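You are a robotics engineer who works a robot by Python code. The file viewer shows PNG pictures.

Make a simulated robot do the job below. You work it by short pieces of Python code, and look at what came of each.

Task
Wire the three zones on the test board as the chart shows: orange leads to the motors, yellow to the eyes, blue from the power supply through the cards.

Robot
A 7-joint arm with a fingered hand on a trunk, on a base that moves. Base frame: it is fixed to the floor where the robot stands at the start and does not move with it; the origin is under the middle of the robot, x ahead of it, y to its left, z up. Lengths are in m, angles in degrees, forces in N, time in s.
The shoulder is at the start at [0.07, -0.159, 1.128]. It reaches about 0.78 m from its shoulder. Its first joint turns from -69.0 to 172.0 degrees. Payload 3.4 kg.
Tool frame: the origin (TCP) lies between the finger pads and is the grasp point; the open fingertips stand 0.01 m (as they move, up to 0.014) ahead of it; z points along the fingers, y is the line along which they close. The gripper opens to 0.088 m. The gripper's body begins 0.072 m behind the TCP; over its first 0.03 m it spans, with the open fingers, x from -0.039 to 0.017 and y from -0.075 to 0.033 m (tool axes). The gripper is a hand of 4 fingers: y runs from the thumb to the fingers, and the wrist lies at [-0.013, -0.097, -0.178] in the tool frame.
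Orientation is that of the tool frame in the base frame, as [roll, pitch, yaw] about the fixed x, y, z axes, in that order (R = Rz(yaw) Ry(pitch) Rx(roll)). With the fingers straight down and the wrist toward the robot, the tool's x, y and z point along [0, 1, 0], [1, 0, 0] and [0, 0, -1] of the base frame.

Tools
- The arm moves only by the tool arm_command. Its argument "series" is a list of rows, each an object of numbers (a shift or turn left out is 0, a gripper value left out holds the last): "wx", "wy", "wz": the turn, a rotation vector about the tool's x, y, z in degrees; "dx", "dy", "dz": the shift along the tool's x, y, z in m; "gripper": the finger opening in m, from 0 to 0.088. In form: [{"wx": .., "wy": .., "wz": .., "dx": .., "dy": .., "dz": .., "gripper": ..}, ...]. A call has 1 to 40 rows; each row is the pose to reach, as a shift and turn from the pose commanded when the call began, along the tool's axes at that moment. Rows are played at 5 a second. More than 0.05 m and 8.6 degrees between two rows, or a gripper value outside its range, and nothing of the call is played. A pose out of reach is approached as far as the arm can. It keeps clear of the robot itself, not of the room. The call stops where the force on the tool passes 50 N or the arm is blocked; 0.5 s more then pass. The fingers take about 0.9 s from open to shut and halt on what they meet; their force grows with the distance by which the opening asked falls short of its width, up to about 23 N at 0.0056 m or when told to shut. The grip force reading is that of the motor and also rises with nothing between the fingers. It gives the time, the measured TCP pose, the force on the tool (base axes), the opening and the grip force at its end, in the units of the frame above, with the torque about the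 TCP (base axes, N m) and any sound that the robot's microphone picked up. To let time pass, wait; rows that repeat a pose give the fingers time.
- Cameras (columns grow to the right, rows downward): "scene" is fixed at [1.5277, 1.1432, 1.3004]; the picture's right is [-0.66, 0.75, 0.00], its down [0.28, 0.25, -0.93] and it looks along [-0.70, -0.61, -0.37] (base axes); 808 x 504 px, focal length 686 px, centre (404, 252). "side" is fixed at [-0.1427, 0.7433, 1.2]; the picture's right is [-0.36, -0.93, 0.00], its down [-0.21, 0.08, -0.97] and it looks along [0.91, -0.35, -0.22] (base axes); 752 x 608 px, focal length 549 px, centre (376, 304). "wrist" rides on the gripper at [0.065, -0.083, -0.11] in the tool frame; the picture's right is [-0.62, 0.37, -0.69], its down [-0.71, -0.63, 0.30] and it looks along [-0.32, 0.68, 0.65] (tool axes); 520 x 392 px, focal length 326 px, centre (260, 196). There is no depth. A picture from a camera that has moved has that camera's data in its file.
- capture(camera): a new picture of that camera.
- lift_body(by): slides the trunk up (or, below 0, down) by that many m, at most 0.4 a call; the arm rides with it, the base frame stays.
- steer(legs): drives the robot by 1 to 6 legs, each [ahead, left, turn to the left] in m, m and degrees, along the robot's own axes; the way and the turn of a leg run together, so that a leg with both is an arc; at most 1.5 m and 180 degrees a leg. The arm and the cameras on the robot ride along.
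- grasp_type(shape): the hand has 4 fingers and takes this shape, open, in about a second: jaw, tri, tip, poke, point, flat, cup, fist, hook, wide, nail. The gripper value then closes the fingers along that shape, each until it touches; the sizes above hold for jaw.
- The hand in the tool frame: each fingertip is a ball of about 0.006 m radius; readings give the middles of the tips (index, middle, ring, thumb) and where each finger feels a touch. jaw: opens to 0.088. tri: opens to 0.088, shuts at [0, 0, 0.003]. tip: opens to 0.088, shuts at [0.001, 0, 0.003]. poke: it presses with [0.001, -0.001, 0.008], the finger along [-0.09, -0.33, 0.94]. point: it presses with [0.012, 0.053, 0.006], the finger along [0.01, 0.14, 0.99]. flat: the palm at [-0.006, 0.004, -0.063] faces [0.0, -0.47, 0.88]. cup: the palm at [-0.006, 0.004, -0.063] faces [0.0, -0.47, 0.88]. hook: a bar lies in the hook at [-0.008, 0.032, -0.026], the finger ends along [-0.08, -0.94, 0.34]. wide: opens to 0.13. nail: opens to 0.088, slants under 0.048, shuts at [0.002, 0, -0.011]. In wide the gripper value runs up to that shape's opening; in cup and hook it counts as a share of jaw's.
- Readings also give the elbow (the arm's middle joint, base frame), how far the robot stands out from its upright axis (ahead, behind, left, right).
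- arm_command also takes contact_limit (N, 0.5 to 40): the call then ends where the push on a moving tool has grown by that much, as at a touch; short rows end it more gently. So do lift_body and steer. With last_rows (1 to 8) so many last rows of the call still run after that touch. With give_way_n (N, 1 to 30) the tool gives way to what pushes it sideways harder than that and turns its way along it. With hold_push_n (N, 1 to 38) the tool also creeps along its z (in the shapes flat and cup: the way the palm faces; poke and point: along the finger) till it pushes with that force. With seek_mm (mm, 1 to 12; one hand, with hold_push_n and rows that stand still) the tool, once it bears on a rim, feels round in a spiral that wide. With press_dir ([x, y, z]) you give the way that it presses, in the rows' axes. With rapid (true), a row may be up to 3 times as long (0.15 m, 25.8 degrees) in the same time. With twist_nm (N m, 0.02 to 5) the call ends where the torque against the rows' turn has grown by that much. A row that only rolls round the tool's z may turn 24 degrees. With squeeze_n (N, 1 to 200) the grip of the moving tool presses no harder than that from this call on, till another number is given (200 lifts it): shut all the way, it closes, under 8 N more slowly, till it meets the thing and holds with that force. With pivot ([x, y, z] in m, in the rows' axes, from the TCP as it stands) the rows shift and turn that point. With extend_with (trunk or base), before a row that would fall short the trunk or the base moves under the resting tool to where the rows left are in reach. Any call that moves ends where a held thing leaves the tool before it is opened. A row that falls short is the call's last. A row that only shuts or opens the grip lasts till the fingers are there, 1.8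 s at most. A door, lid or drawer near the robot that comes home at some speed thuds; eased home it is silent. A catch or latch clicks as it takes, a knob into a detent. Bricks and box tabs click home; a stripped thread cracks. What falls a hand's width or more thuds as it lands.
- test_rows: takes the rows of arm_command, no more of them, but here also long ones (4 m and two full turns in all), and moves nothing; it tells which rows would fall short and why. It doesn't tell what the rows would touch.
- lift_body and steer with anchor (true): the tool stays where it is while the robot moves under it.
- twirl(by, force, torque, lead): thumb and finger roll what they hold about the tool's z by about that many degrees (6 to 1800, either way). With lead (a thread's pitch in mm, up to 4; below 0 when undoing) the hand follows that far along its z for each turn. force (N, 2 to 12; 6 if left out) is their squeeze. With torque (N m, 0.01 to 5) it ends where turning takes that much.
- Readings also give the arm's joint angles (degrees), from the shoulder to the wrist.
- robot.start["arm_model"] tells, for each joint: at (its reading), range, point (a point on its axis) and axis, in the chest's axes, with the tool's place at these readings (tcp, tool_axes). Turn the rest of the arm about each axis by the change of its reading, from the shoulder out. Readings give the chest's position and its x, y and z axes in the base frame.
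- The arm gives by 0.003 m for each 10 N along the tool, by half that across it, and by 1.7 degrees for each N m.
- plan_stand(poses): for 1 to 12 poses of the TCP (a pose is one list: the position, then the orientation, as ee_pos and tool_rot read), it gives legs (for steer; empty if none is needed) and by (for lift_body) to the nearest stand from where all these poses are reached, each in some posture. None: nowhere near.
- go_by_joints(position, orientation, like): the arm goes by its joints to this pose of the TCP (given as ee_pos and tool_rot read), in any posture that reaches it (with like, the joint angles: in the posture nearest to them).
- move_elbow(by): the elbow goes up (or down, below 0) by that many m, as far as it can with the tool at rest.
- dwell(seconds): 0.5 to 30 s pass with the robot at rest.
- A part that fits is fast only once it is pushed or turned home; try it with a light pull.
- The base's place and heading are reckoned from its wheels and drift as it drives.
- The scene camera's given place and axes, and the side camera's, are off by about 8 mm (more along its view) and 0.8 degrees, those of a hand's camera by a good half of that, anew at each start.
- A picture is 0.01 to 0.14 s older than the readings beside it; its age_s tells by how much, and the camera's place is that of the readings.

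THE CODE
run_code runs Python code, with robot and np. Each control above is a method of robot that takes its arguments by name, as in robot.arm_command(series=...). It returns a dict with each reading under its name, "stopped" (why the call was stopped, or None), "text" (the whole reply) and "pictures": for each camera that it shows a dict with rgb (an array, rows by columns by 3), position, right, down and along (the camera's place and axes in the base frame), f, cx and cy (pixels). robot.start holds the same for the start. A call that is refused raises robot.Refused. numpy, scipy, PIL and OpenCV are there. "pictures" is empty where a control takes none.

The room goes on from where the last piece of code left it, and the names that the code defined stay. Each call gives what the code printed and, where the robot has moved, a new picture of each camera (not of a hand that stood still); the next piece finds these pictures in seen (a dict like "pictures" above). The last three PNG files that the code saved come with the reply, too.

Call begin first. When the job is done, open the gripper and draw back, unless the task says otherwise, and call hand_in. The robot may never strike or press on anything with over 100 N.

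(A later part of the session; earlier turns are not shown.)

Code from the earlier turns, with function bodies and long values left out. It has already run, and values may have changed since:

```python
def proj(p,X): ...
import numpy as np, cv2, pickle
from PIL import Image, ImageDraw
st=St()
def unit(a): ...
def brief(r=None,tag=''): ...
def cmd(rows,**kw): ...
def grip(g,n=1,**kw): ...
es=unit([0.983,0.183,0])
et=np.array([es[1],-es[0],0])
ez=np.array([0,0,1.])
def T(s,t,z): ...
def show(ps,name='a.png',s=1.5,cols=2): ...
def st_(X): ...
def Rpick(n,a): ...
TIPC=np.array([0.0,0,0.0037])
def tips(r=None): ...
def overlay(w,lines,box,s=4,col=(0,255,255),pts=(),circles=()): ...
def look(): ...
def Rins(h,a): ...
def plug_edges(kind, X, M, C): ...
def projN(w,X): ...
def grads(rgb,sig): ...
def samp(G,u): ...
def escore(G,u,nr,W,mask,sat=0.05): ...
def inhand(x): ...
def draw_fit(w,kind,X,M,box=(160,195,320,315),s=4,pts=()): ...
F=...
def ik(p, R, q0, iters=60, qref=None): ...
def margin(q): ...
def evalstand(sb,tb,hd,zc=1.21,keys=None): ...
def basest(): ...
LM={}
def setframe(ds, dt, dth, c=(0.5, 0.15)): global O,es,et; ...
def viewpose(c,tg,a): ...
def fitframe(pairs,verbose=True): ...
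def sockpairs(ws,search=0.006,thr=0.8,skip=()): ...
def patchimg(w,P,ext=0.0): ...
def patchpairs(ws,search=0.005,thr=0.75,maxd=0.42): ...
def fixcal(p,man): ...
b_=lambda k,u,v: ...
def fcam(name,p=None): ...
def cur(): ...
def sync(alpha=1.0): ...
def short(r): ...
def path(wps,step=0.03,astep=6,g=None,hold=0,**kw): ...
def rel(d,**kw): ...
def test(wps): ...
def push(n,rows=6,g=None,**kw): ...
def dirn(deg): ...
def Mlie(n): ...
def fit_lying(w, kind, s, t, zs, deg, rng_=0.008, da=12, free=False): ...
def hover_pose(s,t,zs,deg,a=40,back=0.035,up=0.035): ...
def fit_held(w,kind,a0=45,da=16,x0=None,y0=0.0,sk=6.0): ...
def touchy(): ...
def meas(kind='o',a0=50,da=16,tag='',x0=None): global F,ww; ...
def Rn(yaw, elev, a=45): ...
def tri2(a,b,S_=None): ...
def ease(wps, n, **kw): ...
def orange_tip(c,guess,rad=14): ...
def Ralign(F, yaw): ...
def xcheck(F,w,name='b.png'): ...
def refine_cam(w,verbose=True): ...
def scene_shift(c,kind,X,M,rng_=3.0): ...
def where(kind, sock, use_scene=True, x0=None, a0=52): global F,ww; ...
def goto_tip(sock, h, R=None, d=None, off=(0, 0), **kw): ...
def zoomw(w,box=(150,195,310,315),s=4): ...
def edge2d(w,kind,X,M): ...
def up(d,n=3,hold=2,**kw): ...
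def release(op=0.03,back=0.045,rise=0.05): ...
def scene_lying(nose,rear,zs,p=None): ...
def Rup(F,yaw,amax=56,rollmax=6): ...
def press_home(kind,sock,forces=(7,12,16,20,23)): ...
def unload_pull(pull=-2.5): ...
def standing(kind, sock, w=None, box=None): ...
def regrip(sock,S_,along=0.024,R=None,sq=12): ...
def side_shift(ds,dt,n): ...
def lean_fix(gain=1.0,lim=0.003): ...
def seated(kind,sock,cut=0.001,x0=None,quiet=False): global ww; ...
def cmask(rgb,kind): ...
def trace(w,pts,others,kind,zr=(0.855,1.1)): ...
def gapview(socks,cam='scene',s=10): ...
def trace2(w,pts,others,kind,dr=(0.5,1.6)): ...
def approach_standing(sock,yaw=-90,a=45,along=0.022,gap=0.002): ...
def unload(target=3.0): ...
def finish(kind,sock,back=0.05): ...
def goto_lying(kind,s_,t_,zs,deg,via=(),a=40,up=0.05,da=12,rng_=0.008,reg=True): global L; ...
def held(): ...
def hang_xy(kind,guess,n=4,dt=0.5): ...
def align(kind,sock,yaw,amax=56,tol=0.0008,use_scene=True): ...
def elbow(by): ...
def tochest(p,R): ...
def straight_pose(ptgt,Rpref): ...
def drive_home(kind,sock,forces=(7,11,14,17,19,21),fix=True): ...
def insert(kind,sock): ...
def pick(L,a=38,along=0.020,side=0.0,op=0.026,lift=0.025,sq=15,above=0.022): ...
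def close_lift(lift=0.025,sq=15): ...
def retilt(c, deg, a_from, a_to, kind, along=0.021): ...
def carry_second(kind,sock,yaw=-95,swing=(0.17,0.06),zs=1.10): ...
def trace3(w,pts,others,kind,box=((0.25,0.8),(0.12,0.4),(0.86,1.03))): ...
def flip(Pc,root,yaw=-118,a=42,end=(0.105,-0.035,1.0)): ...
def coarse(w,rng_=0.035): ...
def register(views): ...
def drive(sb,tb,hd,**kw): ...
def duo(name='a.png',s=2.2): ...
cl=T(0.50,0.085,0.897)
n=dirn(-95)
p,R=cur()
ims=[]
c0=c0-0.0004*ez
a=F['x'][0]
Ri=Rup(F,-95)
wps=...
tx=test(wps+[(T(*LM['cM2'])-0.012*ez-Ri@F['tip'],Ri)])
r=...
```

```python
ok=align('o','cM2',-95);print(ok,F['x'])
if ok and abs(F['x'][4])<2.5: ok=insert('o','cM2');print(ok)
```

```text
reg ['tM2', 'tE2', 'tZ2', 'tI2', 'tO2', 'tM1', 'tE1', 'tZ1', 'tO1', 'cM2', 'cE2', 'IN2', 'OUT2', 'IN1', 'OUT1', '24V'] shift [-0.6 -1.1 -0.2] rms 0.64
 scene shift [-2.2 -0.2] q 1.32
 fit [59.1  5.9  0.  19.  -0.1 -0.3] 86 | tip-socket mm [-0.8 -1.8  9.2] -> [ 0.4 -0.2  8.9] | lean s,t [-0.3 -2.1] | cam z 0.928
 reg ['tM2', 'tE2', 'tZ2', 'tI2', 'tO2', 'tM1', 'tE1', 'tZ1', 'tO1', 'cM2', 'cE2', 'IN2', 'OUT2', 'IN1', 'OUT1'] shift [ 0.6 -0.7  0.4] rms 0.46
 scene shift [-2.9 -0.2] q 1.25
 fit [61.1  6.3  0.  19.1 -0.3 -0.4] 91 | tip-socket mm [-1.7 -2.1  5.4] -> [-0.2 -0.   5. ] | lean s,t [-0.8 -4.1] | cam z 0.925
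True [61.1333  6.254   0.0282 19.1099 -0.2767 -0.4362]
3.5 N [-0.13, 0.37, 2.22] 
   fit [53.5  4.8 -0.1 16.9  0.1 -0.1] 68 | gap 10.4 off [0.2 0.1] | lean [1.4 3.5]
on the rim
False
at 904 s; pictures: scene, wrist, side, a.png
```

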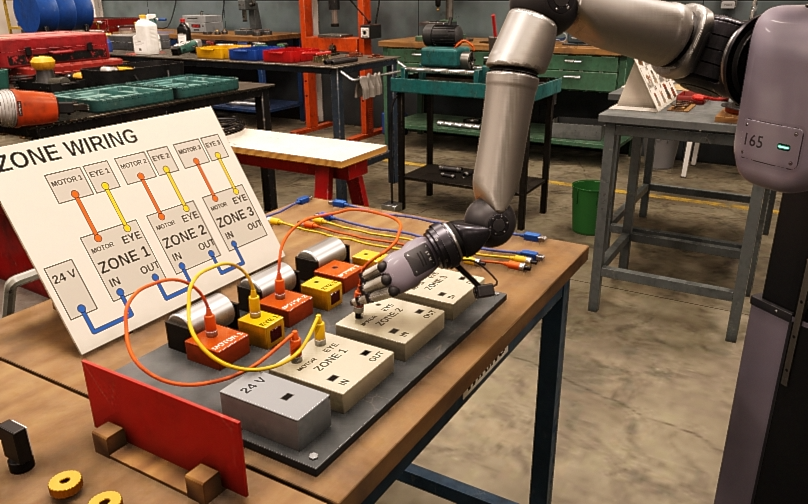

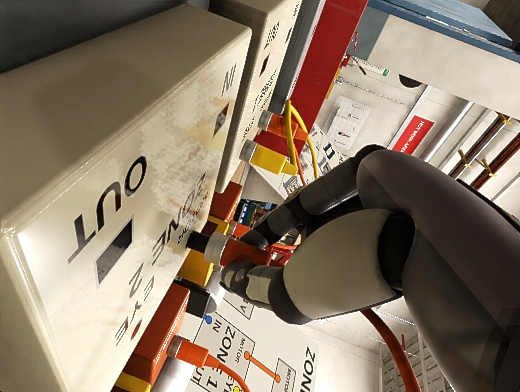

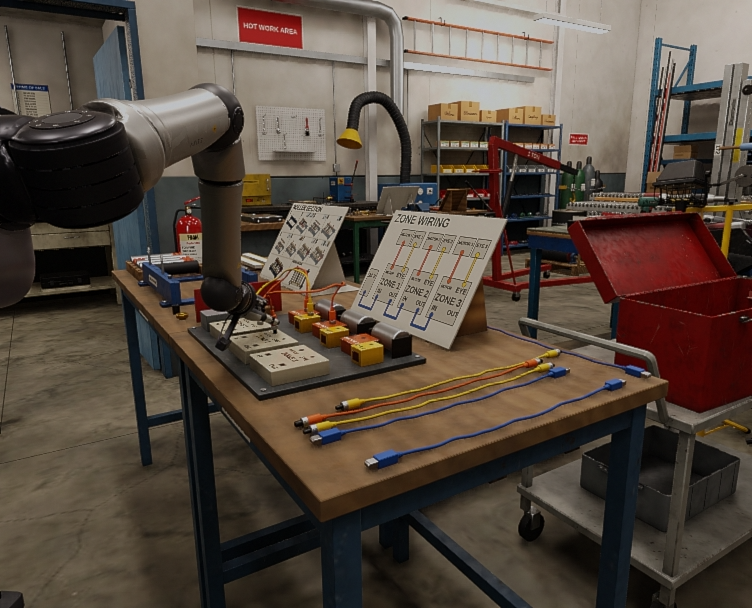

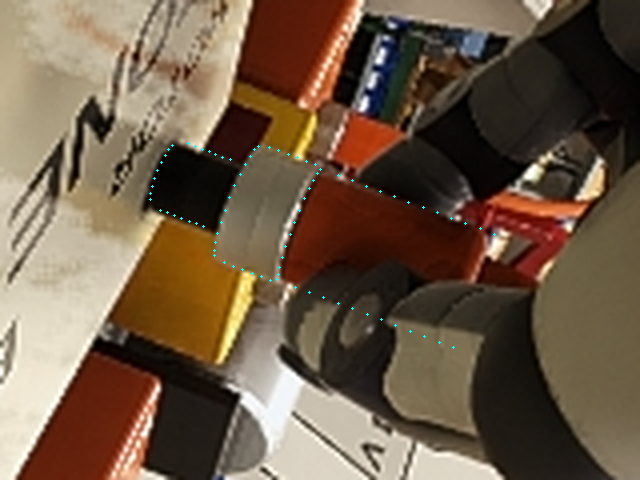

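```python
def zoom(sock,h=0.008,cams=('scene','side'),half=(16,14),s=22):
    ims=[]
    for nm in cams:
        c=fcam(nm);X=T(*LM[sock]);u=proj(c,X+h*ez).astype(int)
        ims.append(overlay(c,[[X,X+0.03*ez]],(u[0]-half[0],u[1]-half[1],u[0]+half[0],u[1]+half[1]),s,pts=[X]))
    return np.hstack(ims)
z1=zoom('cM2');w1_=look()
r=up(0.004,2,3);where('o','cM2',x0=F['x'],a0=F['x'][0]);z2=zoom('cM2')
Image.fromarray(np.vstack([z1,z2])).save('b.png');show([st.im],s=1.2)
```

```text
reg ['tM2', 'tE2', 'tZ2', 'tI2', 'tO2', 'tM1', 'tE1', 'tZ1', 'tO1', 'cE2', 'IN2', 'OUT2', 'IN1', 'OUT1'] shift [-0.4 -0.8 -0.3] rms 0.46
 scene shift [-3.4  0. ] q 1.27
 fit [62.7  6.8  0.1 19.3 -1.1 -0.1] 97 | tip-socket mm [-1.4 -3.4  0.4] -> [ 0.4 -1.  -0. ] | lean s,t [-1.6 -5.6] | cam z 0.92
at 905 s; pictures: scene, wrist, side, b.png, a.png
```

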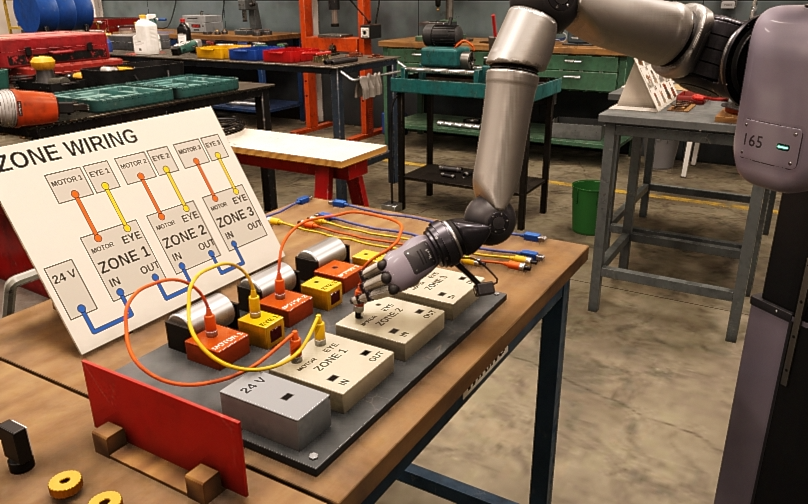

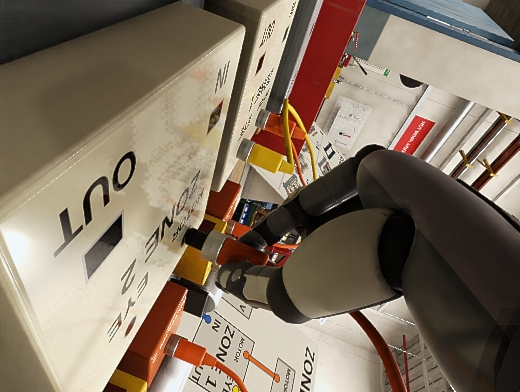

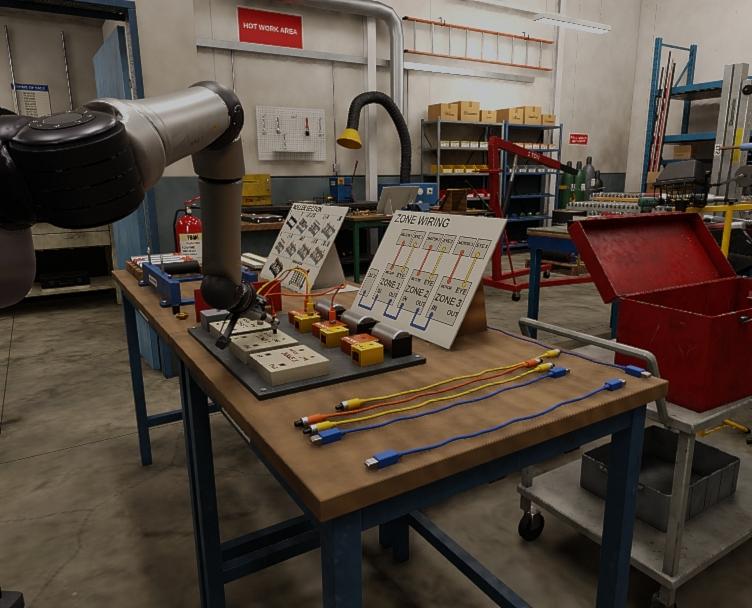

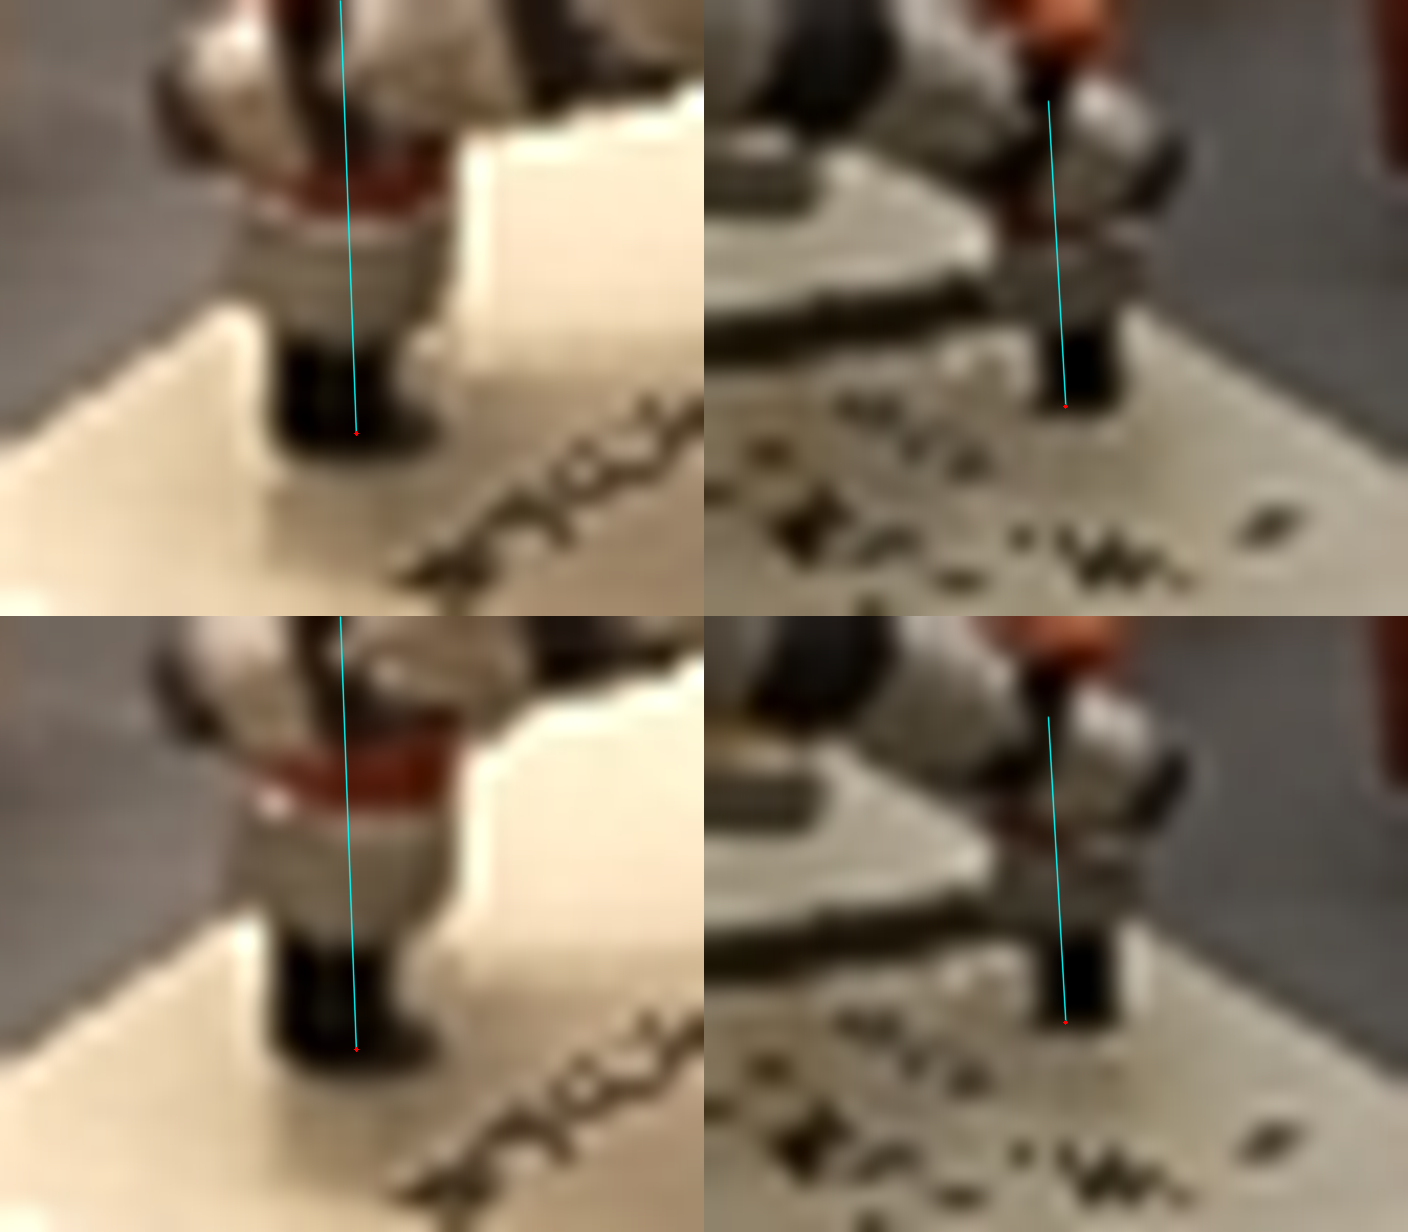

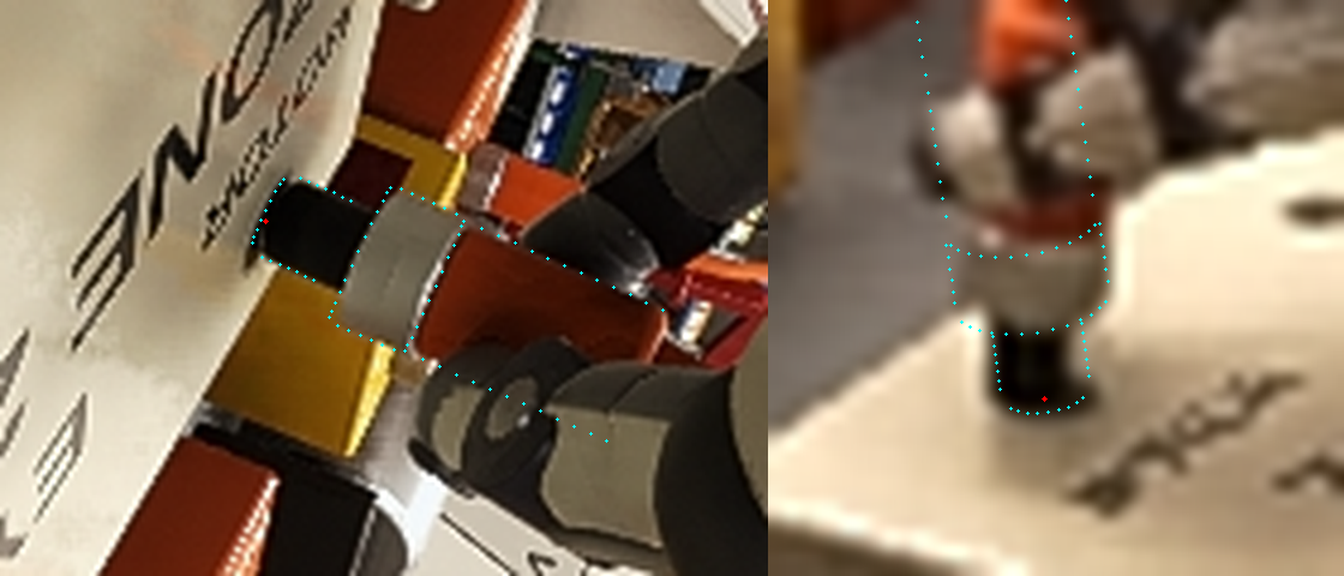

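```python
from scipy.ndimage import map_coordinates
def nose_lat(c,P,hw=0.004,dz=(-0.0015,0,0.0015)):
    # sideways offset (m) of the dark nose from the point P, as camera c sees it
    v=unit((P-c['position'])*[1,1,0]);rs=np.cross(v,ez);xs=np.arange(-0.011,0.01101,0.0001);g=c['rgb'].astype(float).max(2)
    prof=0
    for z in dz:
        u=projN(c,P+z*ez+xs[:,None]*rs);prof=prof+map_coordinates(g,[u[:,1]-0.5,u[:,0]-0.5],order=1)/len(dz)
    k=int(hw*1.4/0.0001);box=np.convolve(prof,np.ones(k)/k,'same');m=np.abs(xs)<0.0045;i0=np.nonzero(m)[0][np.argmin(box[m])]
    lo=np.percentile(prof[i0-k//2:i0+k//2],40);e=[]
    for sg in(-1,1):
        j=np.clip(i0+sg*np.arange(int(hw*1e4)+12,int(hw*1e4)+32),0,len(xs)-1);bg=np.median(prof[j]);i=i0
        while 0<i<len(xs)-1 and prof[i]<(lo+bg)/2: i+=sg
        e.append((xs[i],bg-lo))
    return (e[0][0]+e[1][0])/2,e[1][0]-e[0][0],min(e[0][1],e[1][1]),rs
def nose_fix(kind,sock,apply=True):
    S=T(*LM[sock]);tip=S+st.d[0]*es+st.d[1]*et+st.d[2]*ez;P=tip+0.0055*ez-0.0055*(st.n[0]*es+st.n[1]*et);hw={'o':0.004,'y':0.003}[kind]
    p,R=cur();vw=unit((P-(p+R@np.array([0.065,-0.083,-0.11])))*[1,1,0]);out=[]
    for nm in('scene','side'):
        e,wd,q,rs=nose_lat(fcam(nm),P,hw);lam=e/(vw@rs);out.append((lam,wd,q));print('  ',nm,'lat',round(e*1e3,1),'width',round(wd*1e3,1),'contrast',round(q),'-> along ray',round(lam*1e3,1))
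    lam,wd,q=out[0]
    if apply and q>25 and abs(wd-2*hw)<0.002:
        st.d[0]+=lam*(vw@es);st.d[1]+=lam*(vw@et);print('   nose',np.round(st.d*1e3,1));return True
    return False
r=up(0.004,2,3);where('o','cM2',x0=F['x'],a0=F['x'][0]);nose_fix('o','cM2')
goto_tip('cM2',0.004);where('o','cM2',x0=F['x'],a0=F['x'][0]);nose_fix('o','cM2');Image.fromarray(zoom('cM2')).save('b.png')
```

```text
reg ['tM2', 'tE2', 'tZ2', 'tI2', 'tO2', 'tM1', 'tE1', 'tZ1', 'tO1', 'cM2', 'cE2', 'IN2', 'OUT2', 'IN1', 'OUT1', '24V'] shift [ 0.  -0.9 -0. ] rms 0.41
 scene shift [-1.9 -0.7] q 1.2
 fit [60.1  4.8  0.  19.  -1.8  0.3] 93 | tip-socket mm [-0.3 -0.8  4.9] -> [0.6 0.6 4.8] | lean s,t [ 0.7 -3.2] | cam z 0.924
   scene lat -0.4 width 7.8 contrast 136 -> along ray 0.4
   side lat 1.0 width 7.8 contrast 43 -> along ray 1.9
   nose [0.9 0.9 4.8]
 reg ['tM2', 'tE2', 'tZ2', 'tI2', 'tO2', 'tM1', 'tE1', 'tZ1', 'tO1', 'cM2', 'cE2', 'IN2', 'OUT2', 'IN1', 'OUT1', '24V'] shift [-0.4 -1.  -0.4] rms 0.44
 scene shift [-1.5 -0.2] q 1.25
 fit [57.5  3.3 -0.1 18.7 -1.2 -0.2] 96 | tip-socket mm [-0.1 -1.3  4.2] -> [ 0.8 -0.2  4.1] | lean s,t [ 2.5 -0.8] | cam z 0.923
   scene lat -0.4 width 8.3 contrast 179 -> along ray 0.4
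   side lat 1.4 width 7.8 contrast 47 -> along ray 2.7
   nose [1.  0.1 4.1]
at 907 s; pictures: scene, wrist, side, b.png
```

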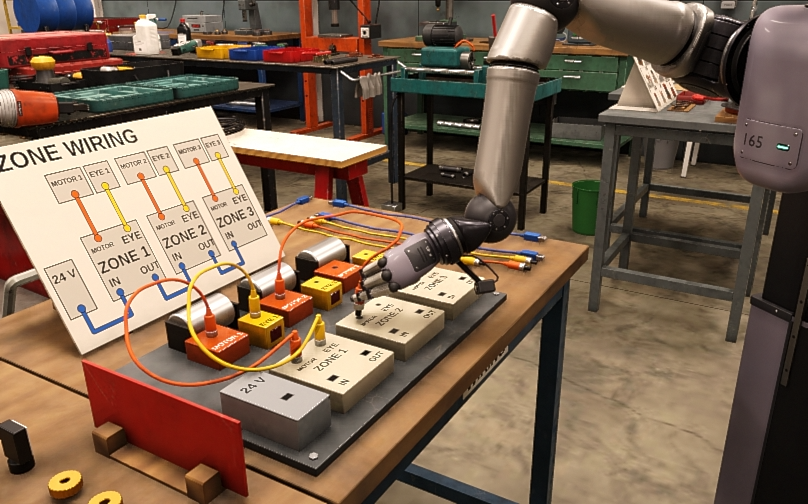

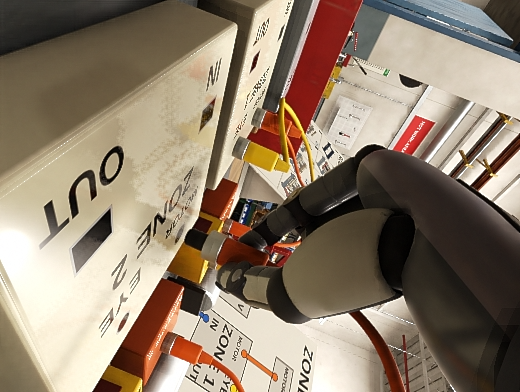

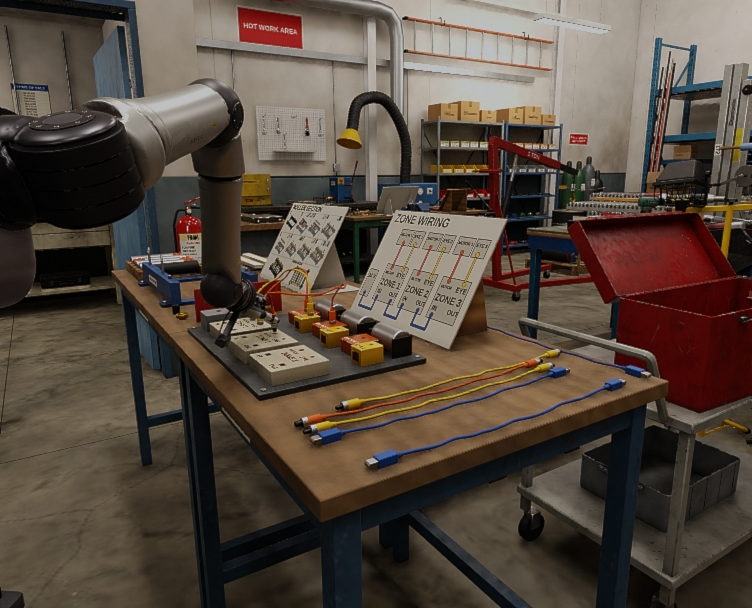

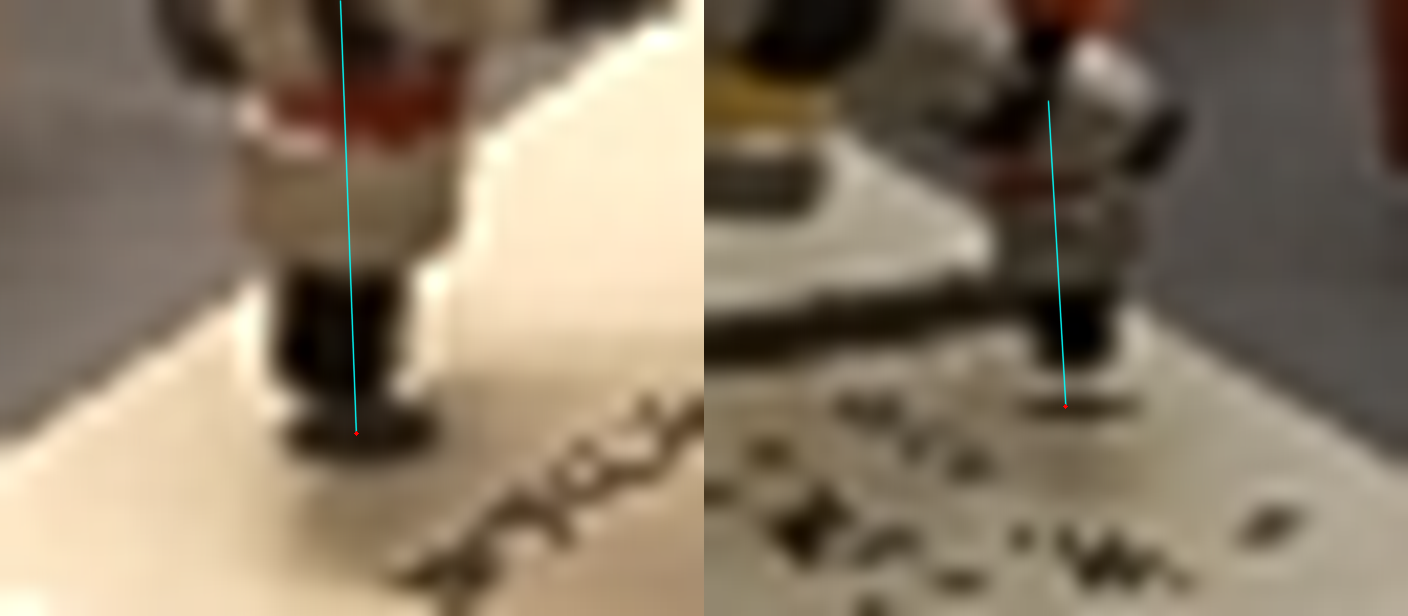

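```python
def hole_lat(c,sock):
    X=T(*LM[sock]);v=unit((X-c['position'])*[1,1,0]);rs=np.cross(v,ez);u=proj(c,X);g=c['rgb'].astype(float).max(2);dist=np.linalg.norm(X-c['position'])
    R_=(0.0105 if sock[:2] in('IN','OU','24') else 0.008)*c['f']/dist;yy,xx=np.mgrid[int(u[1])-8:int(u[1])+9,int(u[0])-14:int(u[0])+15];cen=u.copy()
    for k in range(3):
        m=((xx+0.5-cen[0])/R_)**2+((yy+0.5-cen[1])/max(R_*0.5,2.0))**2<1;G=g[yy,xx];bg=np.percentile(G[m],80);W=np.clip((bg*0.88-G),0,None)*m
        cen=np.array([(W*(xx+0.5)).sum(),(W*(yy+0.5)).sum()])/W.sum()
    a=proj(c,X+0.001*rs)-u;b=proj(c,X+0.001*ez)-u;s=np.linalg.solve(np.array([a,b]).T,cen-u);return s
HO={}
for k in LM:
    HO[k]=[hole_lat(fcam(nm,robot.start['pictures'][nm]),k) for nm in('scene','side')];print(k,np.round(HO[k],1).tolist())
print([hole_lat(fcam(nm),'cE2') for nm in('scene','side')],[hole_lat(fcam(nm),'cM3') for nm in('scene','side')])
```

```text
cM3 [[0.2, -0.0], [1.1, -0.3]]
cE3 [[0.3, -0.1], [1.1, -0.2]]
IN3 [[0.2, -0.2], [0.7, -0.4]]
OUT3 [[0.3, -0.2], [0.8, -0.6]]
M3 [[-0.3, -0.2], [2.3, -0.7]]
E3 [[0.1, -0.1], [1.5, -0.9]]
cM2 [[0.3, 0.1], [0.7, -0.1]]
cE2 [[0.2, -0.2], [0.8, -0.2]]
IN2 [[0.2, -0.0], [0.6, -0.0]]
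OUT2 [[0.3, -0.2], [0.7, -0.2]]
M2 [[-0.2, -0.1], [1.7, -0.4]]
E2 [[0.2, 0.0], [1.3, -0.4]]
cM1 [[0.3, -0.0], [1.0, 0.6]]
cE1 [[0.3, 0.0], [0.5, -0.1]]
IN1 [[0.3, 0.1], [-0.2, 0.3]]
OUT1 [[0.3, 0.0], [-0.1, 0.2]]
M1 [[-0.1, 0.1], [1.4, -0.3]]
E1 [[0.3, 0.2], [0.8, -0.4]]
24V [[0.0, -0.3], [-0.1, 0.2]]
[array([ 0.184 , -0.1812]), array([ 0.9023, -0.1349])] [array([ 1.1714, -0.6029]), array([ 1.1613, -0.3261])]
at 907 s; pictures: none, as the robot has not moved
```

```python
def nose_fix(kind,sock,apply=True):
    S=T(*LM[sock]);tip=S+st.d[0]*es+st.d[1]*et+st.d[2]*ez;ln=0.0055*(st.n[0]*es+st.n[1]*et);P=tip+0.0055*ez-ln;hw={'o':0.004,'y':0.003}[kind]
    p,R=cur();vw=unit((P-(p+R@np.array([0.065,-0.083,-0.11])))*[1,1,0]);rw=np.cross(vw,ez);B=np.array([es,et])
    A=[B@rw/0.0006,B@vw/0.002];b=[rw@(tip-S)/0.0006,vw@(tip-S)/0.002];tx=''
    for i,(nm,sg) in enumerate((('scene',0.00025),('side',0.0006))):
        e,wd,q,rs=nose_lat(fcam(nm),P,hw);lat=e+rs@(tip-S)-HO[sock][i][0]*1e-3;good=q>22 and abs(wd-2*hw)<0.002 and abs(e)<0.004
        tx+=' %s %.1f (w %.1f q %d%s)'%(nm,lat*1e3,wd*1e3,q,'' if good else ' BAD')
        if good: A.append(B@rs/sg);b.append(lat/sg)
    d=np.linalg.lstsq(np.array(A),np.array(b),rcond=None)[0];print('   nose',np.round(d*1e3,1),tx,'wrist %.1f'%(rw@(tip-S)*1e3))
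    if apply: st.d[:2]=d
    return d
def fine(kind,sock,h=0.0045,n=4,tol=0.0005):
    for i in range(n):
        where(kind,sock,x0=F['x'],a0=F['x'][0]);d=nose_fix(kind,sock)
        if np.hypot(*d)<tol: return True
        if i<n-1: goto_tip(sock,h)
    return np.hypot(*d)<tol*1.6
ok=fine('o','cM2');print(ok);Image.fromarray(zoom('cM2')).save('b.png')
```

```text
reg ['tM2', 'tE2', 'tZ2', 'tI2', 'tO2', 'tM1', 'tE1', 'tZ1', 'tO1', 'cM2', 'cE2', 'IN2', 'OUT2', 'IN1', 'OUT1', '24V'] shift [-0.4 -1.  -0.4] rms 0.44
 scene shift [-1.5 -0.2] q 1.25
 fit [57.6  3.3 -0.2 18.7 -1.2 -0.2] 96 | tip-socket mm [-0.1 -1.3  4.2] -> [ 0.8 -0.2  4.1] | lean s,t [ 2.4 -0.8] | cam z 0.923
   nose [1.1 0.5]  scene -1.0 (w 8.3 q 178) side 0.3 (w 7.9 q 46) wrist -0.7
 reg ['tM2', 'tE2', 'tZ2', 'tI2', 'tO2', 'tM1', 'tE1', 'tZ1', 'tO1', 'cM2', 'cE2', 'IN2', 'OUT2', 'IN1', 'OUT1'] shift [-0.1 -0.9  0.5] rms 0.37
 scene shift [-2.6 -0.2] q 1.34
 fit [58.1  9.5  0.2 18.1 -1.2 -0.2] 89 | tip-socket mm [-4.3 -1.5  4.9] -> [-3.   0.3  4.6] | lean s,t [-3.8 -0.8] | cam z 0.923
   nose [-2.5  1.2]  scene 0.5 (w 8.2 q 144) side 2.2 (w 7.8 q 52) wrist 2.6
 reg ['tM2', 'tE2', 'tZ2', 'tI2', 'tO2', 'tM1', 'tE1', 'tZ1', 'tO1', 'cM2', 'cE2', 'IN2', 'OUT2', 'IN1', 'OUT1', '24V'] shift [-0.  -1.2 -0.6] rms 0.47
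 scene shift [-1.7 -0.5] q 1.21
 fit [58.5  8.4 -0.3 18.4 -1.8  0.1] 92 | tip-socket mm [-1.5 -2.1  4.7] -> [-0.6 -0.9  4.5] | lean s,t [-2.7 -1.3] | cam z 0.923
   nose [-0.2  0. ]  scene 0.1 (w 7.7 q 167) side 0.4 (w 7.5 q 43) wrist -0.1
True
at 910 s; pictures: scene, wrist, side, b.png
```

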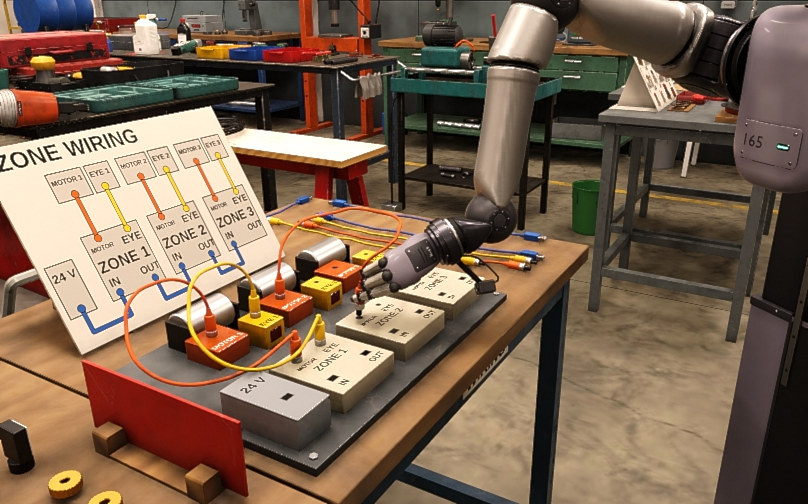

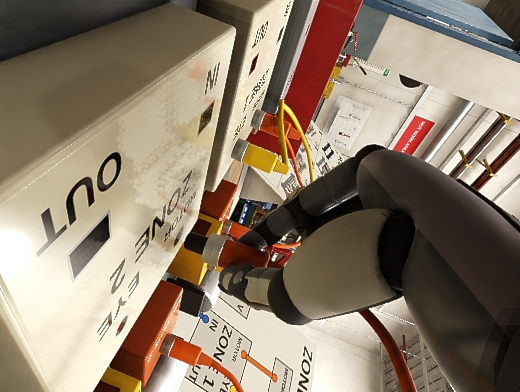

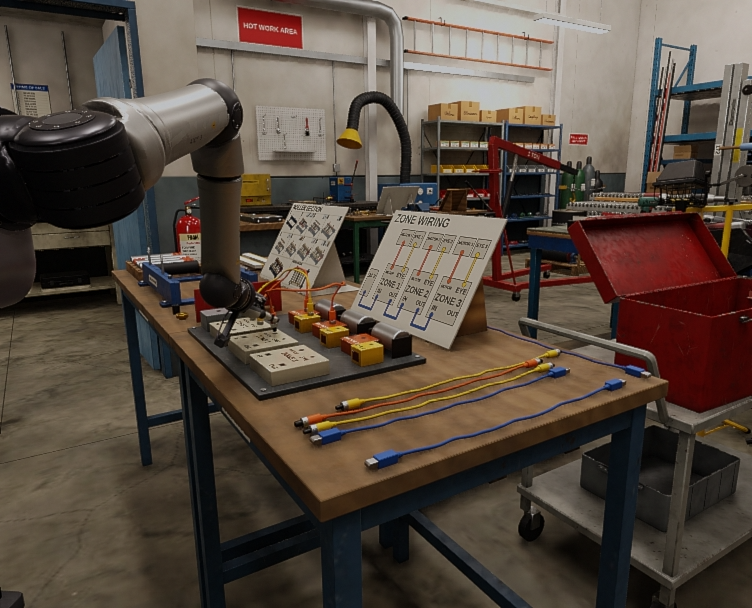

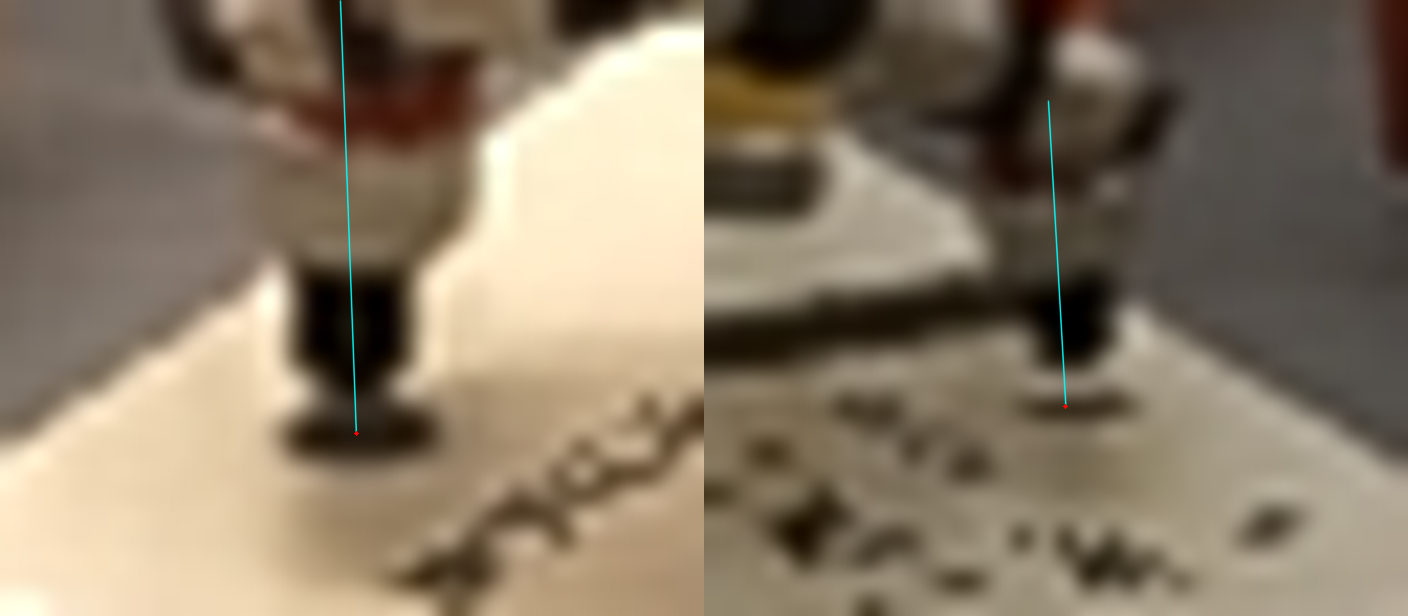

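```python
ok=insert('o','cM2');print(ok)
```

```text
3.5 N [0.11, 0.27, 1.52] 
   fit [55.4  6.8 -3.5 17.8 -2.3  0.2] 73 | gap 7.3 off [-0.3 -0.1] | lean [-0.8  1.6]
7 N shift [-0.3  0.6] F [ 0.9 -0.7  4.9]  
   fit [55.2  7.4 -0.7 16.4 -2.3  0.3] 68 | gap 5.7 off [ 0.  -0.3] | lean [-1.3  2.1]
11 N shift [-0.4  0.7] F [ 2.2 -0.8  9.3]  
   fit [56.1  8.6 -0.9 15.3 -2.4  0.4] 59 | gap 4.4 off [ 0.  -0.2] | lean [-2.2  1.4]
14 N shift [-0.7  0.4] F [ 2.3 -0.3 12.2] snap 
   fit [54.4  5.9  0.2 15.6 -1.3  0.1] 53 | gap 0.8 off [-0.  -0.1] | lean [0.5 2.9]
17 N shift [0.1 0.7] F [ 0.8  0.2 15.4]  
   fit [58.4  6.3  0.8 14.4 -1.4 -0. ] 48 | gap -0.3 off [0.2 0.1] | lean [ 0.  -0.7]
 standing cM2 lean [4.9 4.8] gap mm 1.0 [-0.4 -0.3] 62
True
at 933 s; pictures: scene, wrist, side, a.png
```

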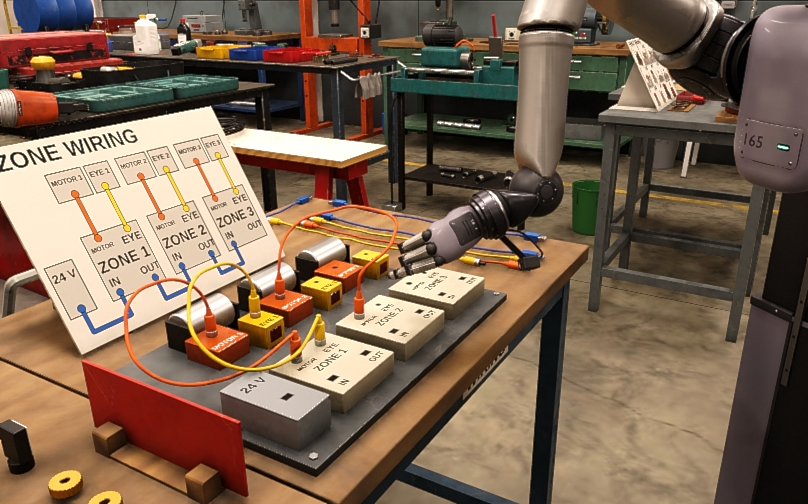

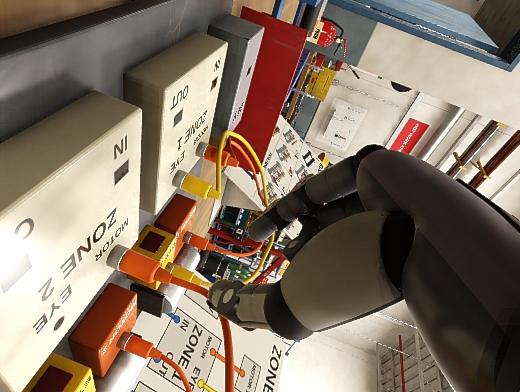

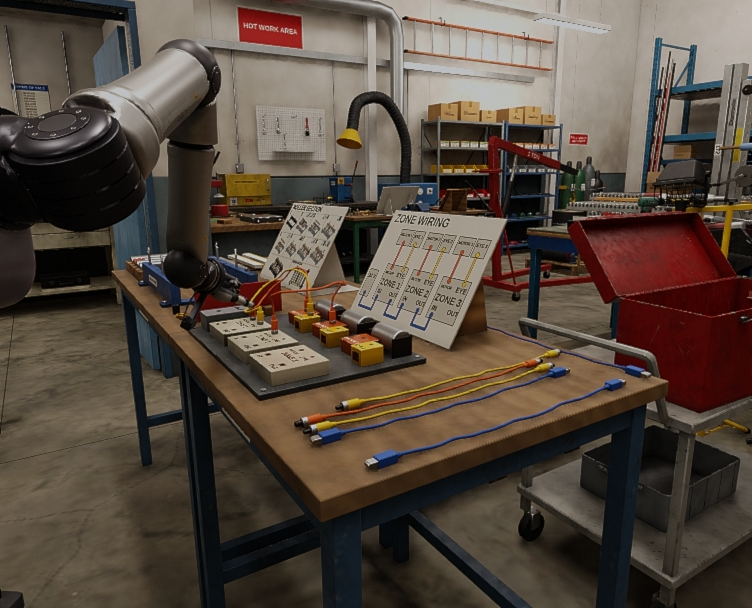

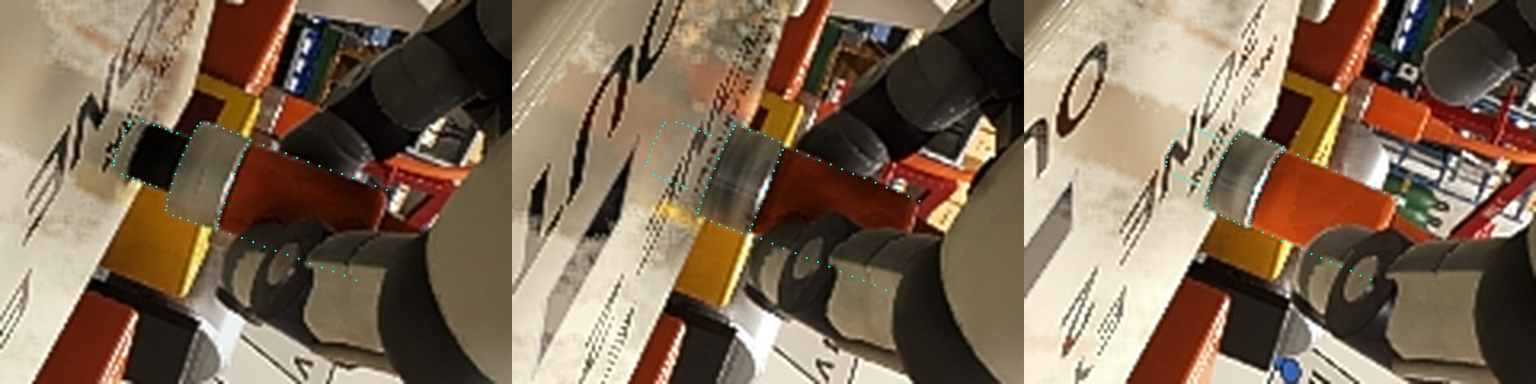

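```python
c=fcam('scene');d=fcam('side')
Image.fromarray(np.hstack([overlay(c,[],(260,185,420,325),5),overlay(d,[],(250,250,378,362),6.25) [:700] if False else cv2.resize(overlay(d,[],(250,250,378,362),6),(800,700))])).save('a.png')
trace3(c,[(280,255),(284,235),(300,218),(320,209),(345,206),(370,208),(388,213),(396,226),(390,242),(372,260),(361,278)],[d],'o',box=((0.3,0.62),(0.1,0.36),(0.9,1.06)))
```

```text
(280, 255) [([0.55, 0.253, 0.97], 8), ([0.544, 0.259, 0.967], 5), ([0.517, 0.282, 0.954], 6)] 0.0
(284, 235) [([0.554, 0.239, 1.003], 2), ([0.509, 0.279, 0.982], 6), ([0.499, 0.289, 0.977], 3)] 0.0
(300, 218) [([0.467, 0.283, 0.996], 9)] 1.0
(320, 209) [([0.437, 0.268, 1.003], 10)] 1.9
(345, 206) [([0.407, 0.244, 1.004], 16)] 0.0
(370, 208) [([0.404, 0.2, 1.006], 1), ([0.397, 0.205, 1.003], 10)] 0.1
(388, 213) [([0.403, 0.169, 1.003], 4), ([0.396, 0.174, 1.0], 12), ([0.357, 0.198, 0.986], 4)] 0.0
(396, 226) [([0.471, 0.114, 1.012], 5), ([0.455, 0.124, 1.006], 15), ([0.443, 0.131, 1.001], 3), ([0.428, 0.14, 0.995], 11), ([0.394, 0.161, 0.981], 9), ([0.347, 0.191, 0.962], 18)] 0.0
(390, 242) [([0.495, 0.109, 0.998], 6), ([0.488, 0.113, 0.995], 3), ([0.478, 0.119, 0.991], 9), ([0.468, 0.126, 0.986], 14), ([0.461, 0.13, 0.983], 3), ([0.455, 0.134, 0.981], 3), ([0.409, 0.163, 0.961], 3), ([0.405, 0.165, 0.959], 3), ([0.36, 0.194, 0.939], 19), ([0.307, 0.227, 0.916], 19)] 0.0
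(372, 260) [([0.533, 0.113, 0.984], 2), ([0.521, 0.12, 0.979], 2), ([0.513, 0.126, 0.975], 9), ([0.504, 0.132, 0.971], 13), ([0.483, 0.146, 0.961], 3), ([0.369, 0.223, 0.906], 3), ([0.362, 0.227, 0.903], 4)] 0.0
(361, 278) [([0.56, 0.112, 0.969], 2), ([0.541, 0.125, 0.96], 9), ([0.517, 0.142, 0.947], 8)] 0.0
at 933 s; pictures: a.png
```

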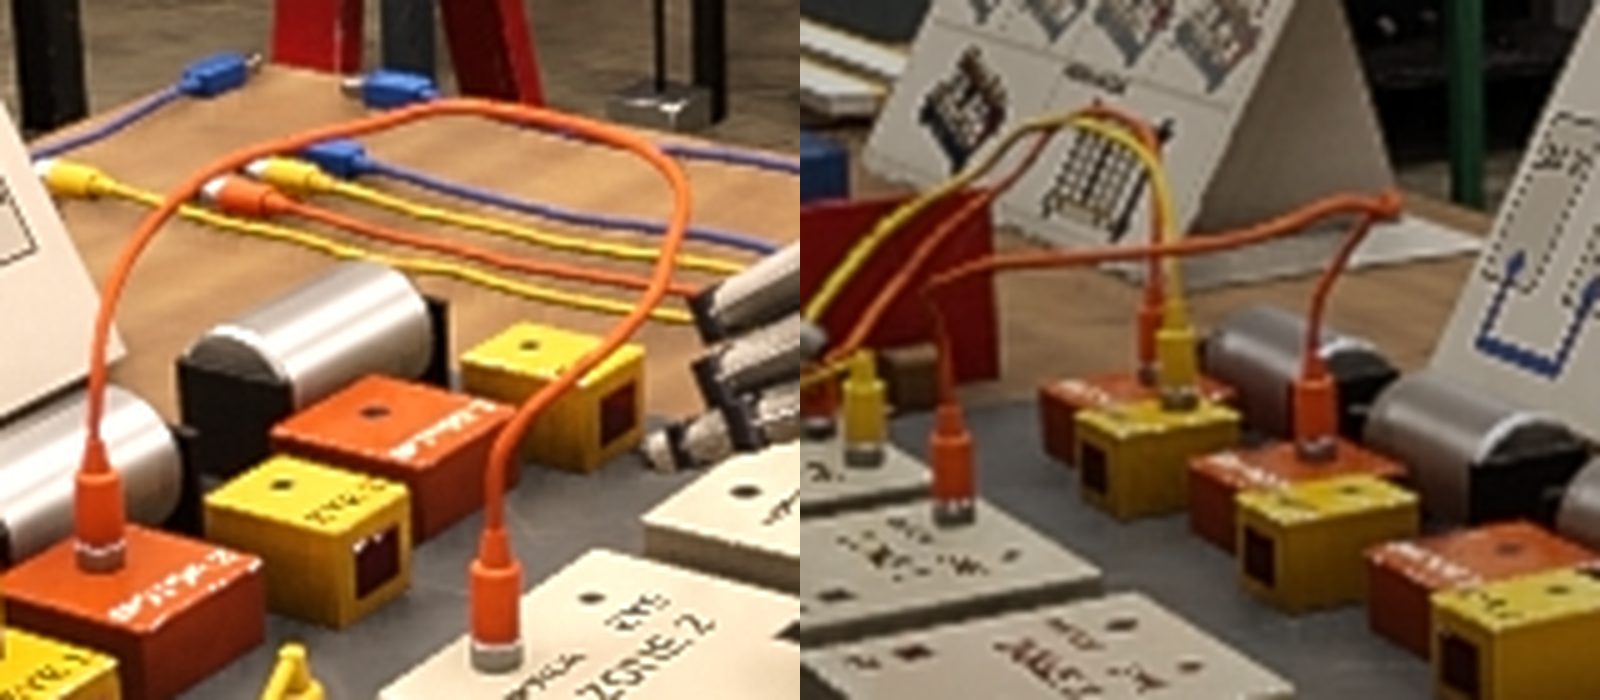

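```python
Rg=Rins(dirn(-95),35);Pc=T(0.397,0.205,1.003);z=Rg[:,2]
wps=[(T(0.46,0.04,1.04),Rins(dirn(-95),45)),(T(0.41,0.11,1.085),Rg),(Pc-0.06*z,Rg),(Pc-0.03*z,Rg)]
arc=[(T(0.43,0.205,1.042),Rg),(T(0.48,0.205,1.07),Rg),(T(0.53,0.205,1.076),Rg),(T(0.59,0.205,1.06),Rg),(T(0.635,0.2,1.02),Rg)]
tx=test(wps+[(Pc+0.012*z,Rg)]+arc);print(tx)
if tx=='ok':
    grip(0.04);path(wps,hold=2);w=look();c=fcam('scene');d=fcam('side')
    Image.fromarray(overlay(w,[],(0,0,520,392),2,pts=[Pc])).save('a.png')
```

```text
ok
at 937 s; pictures: scene, wrist, side, a.png
```

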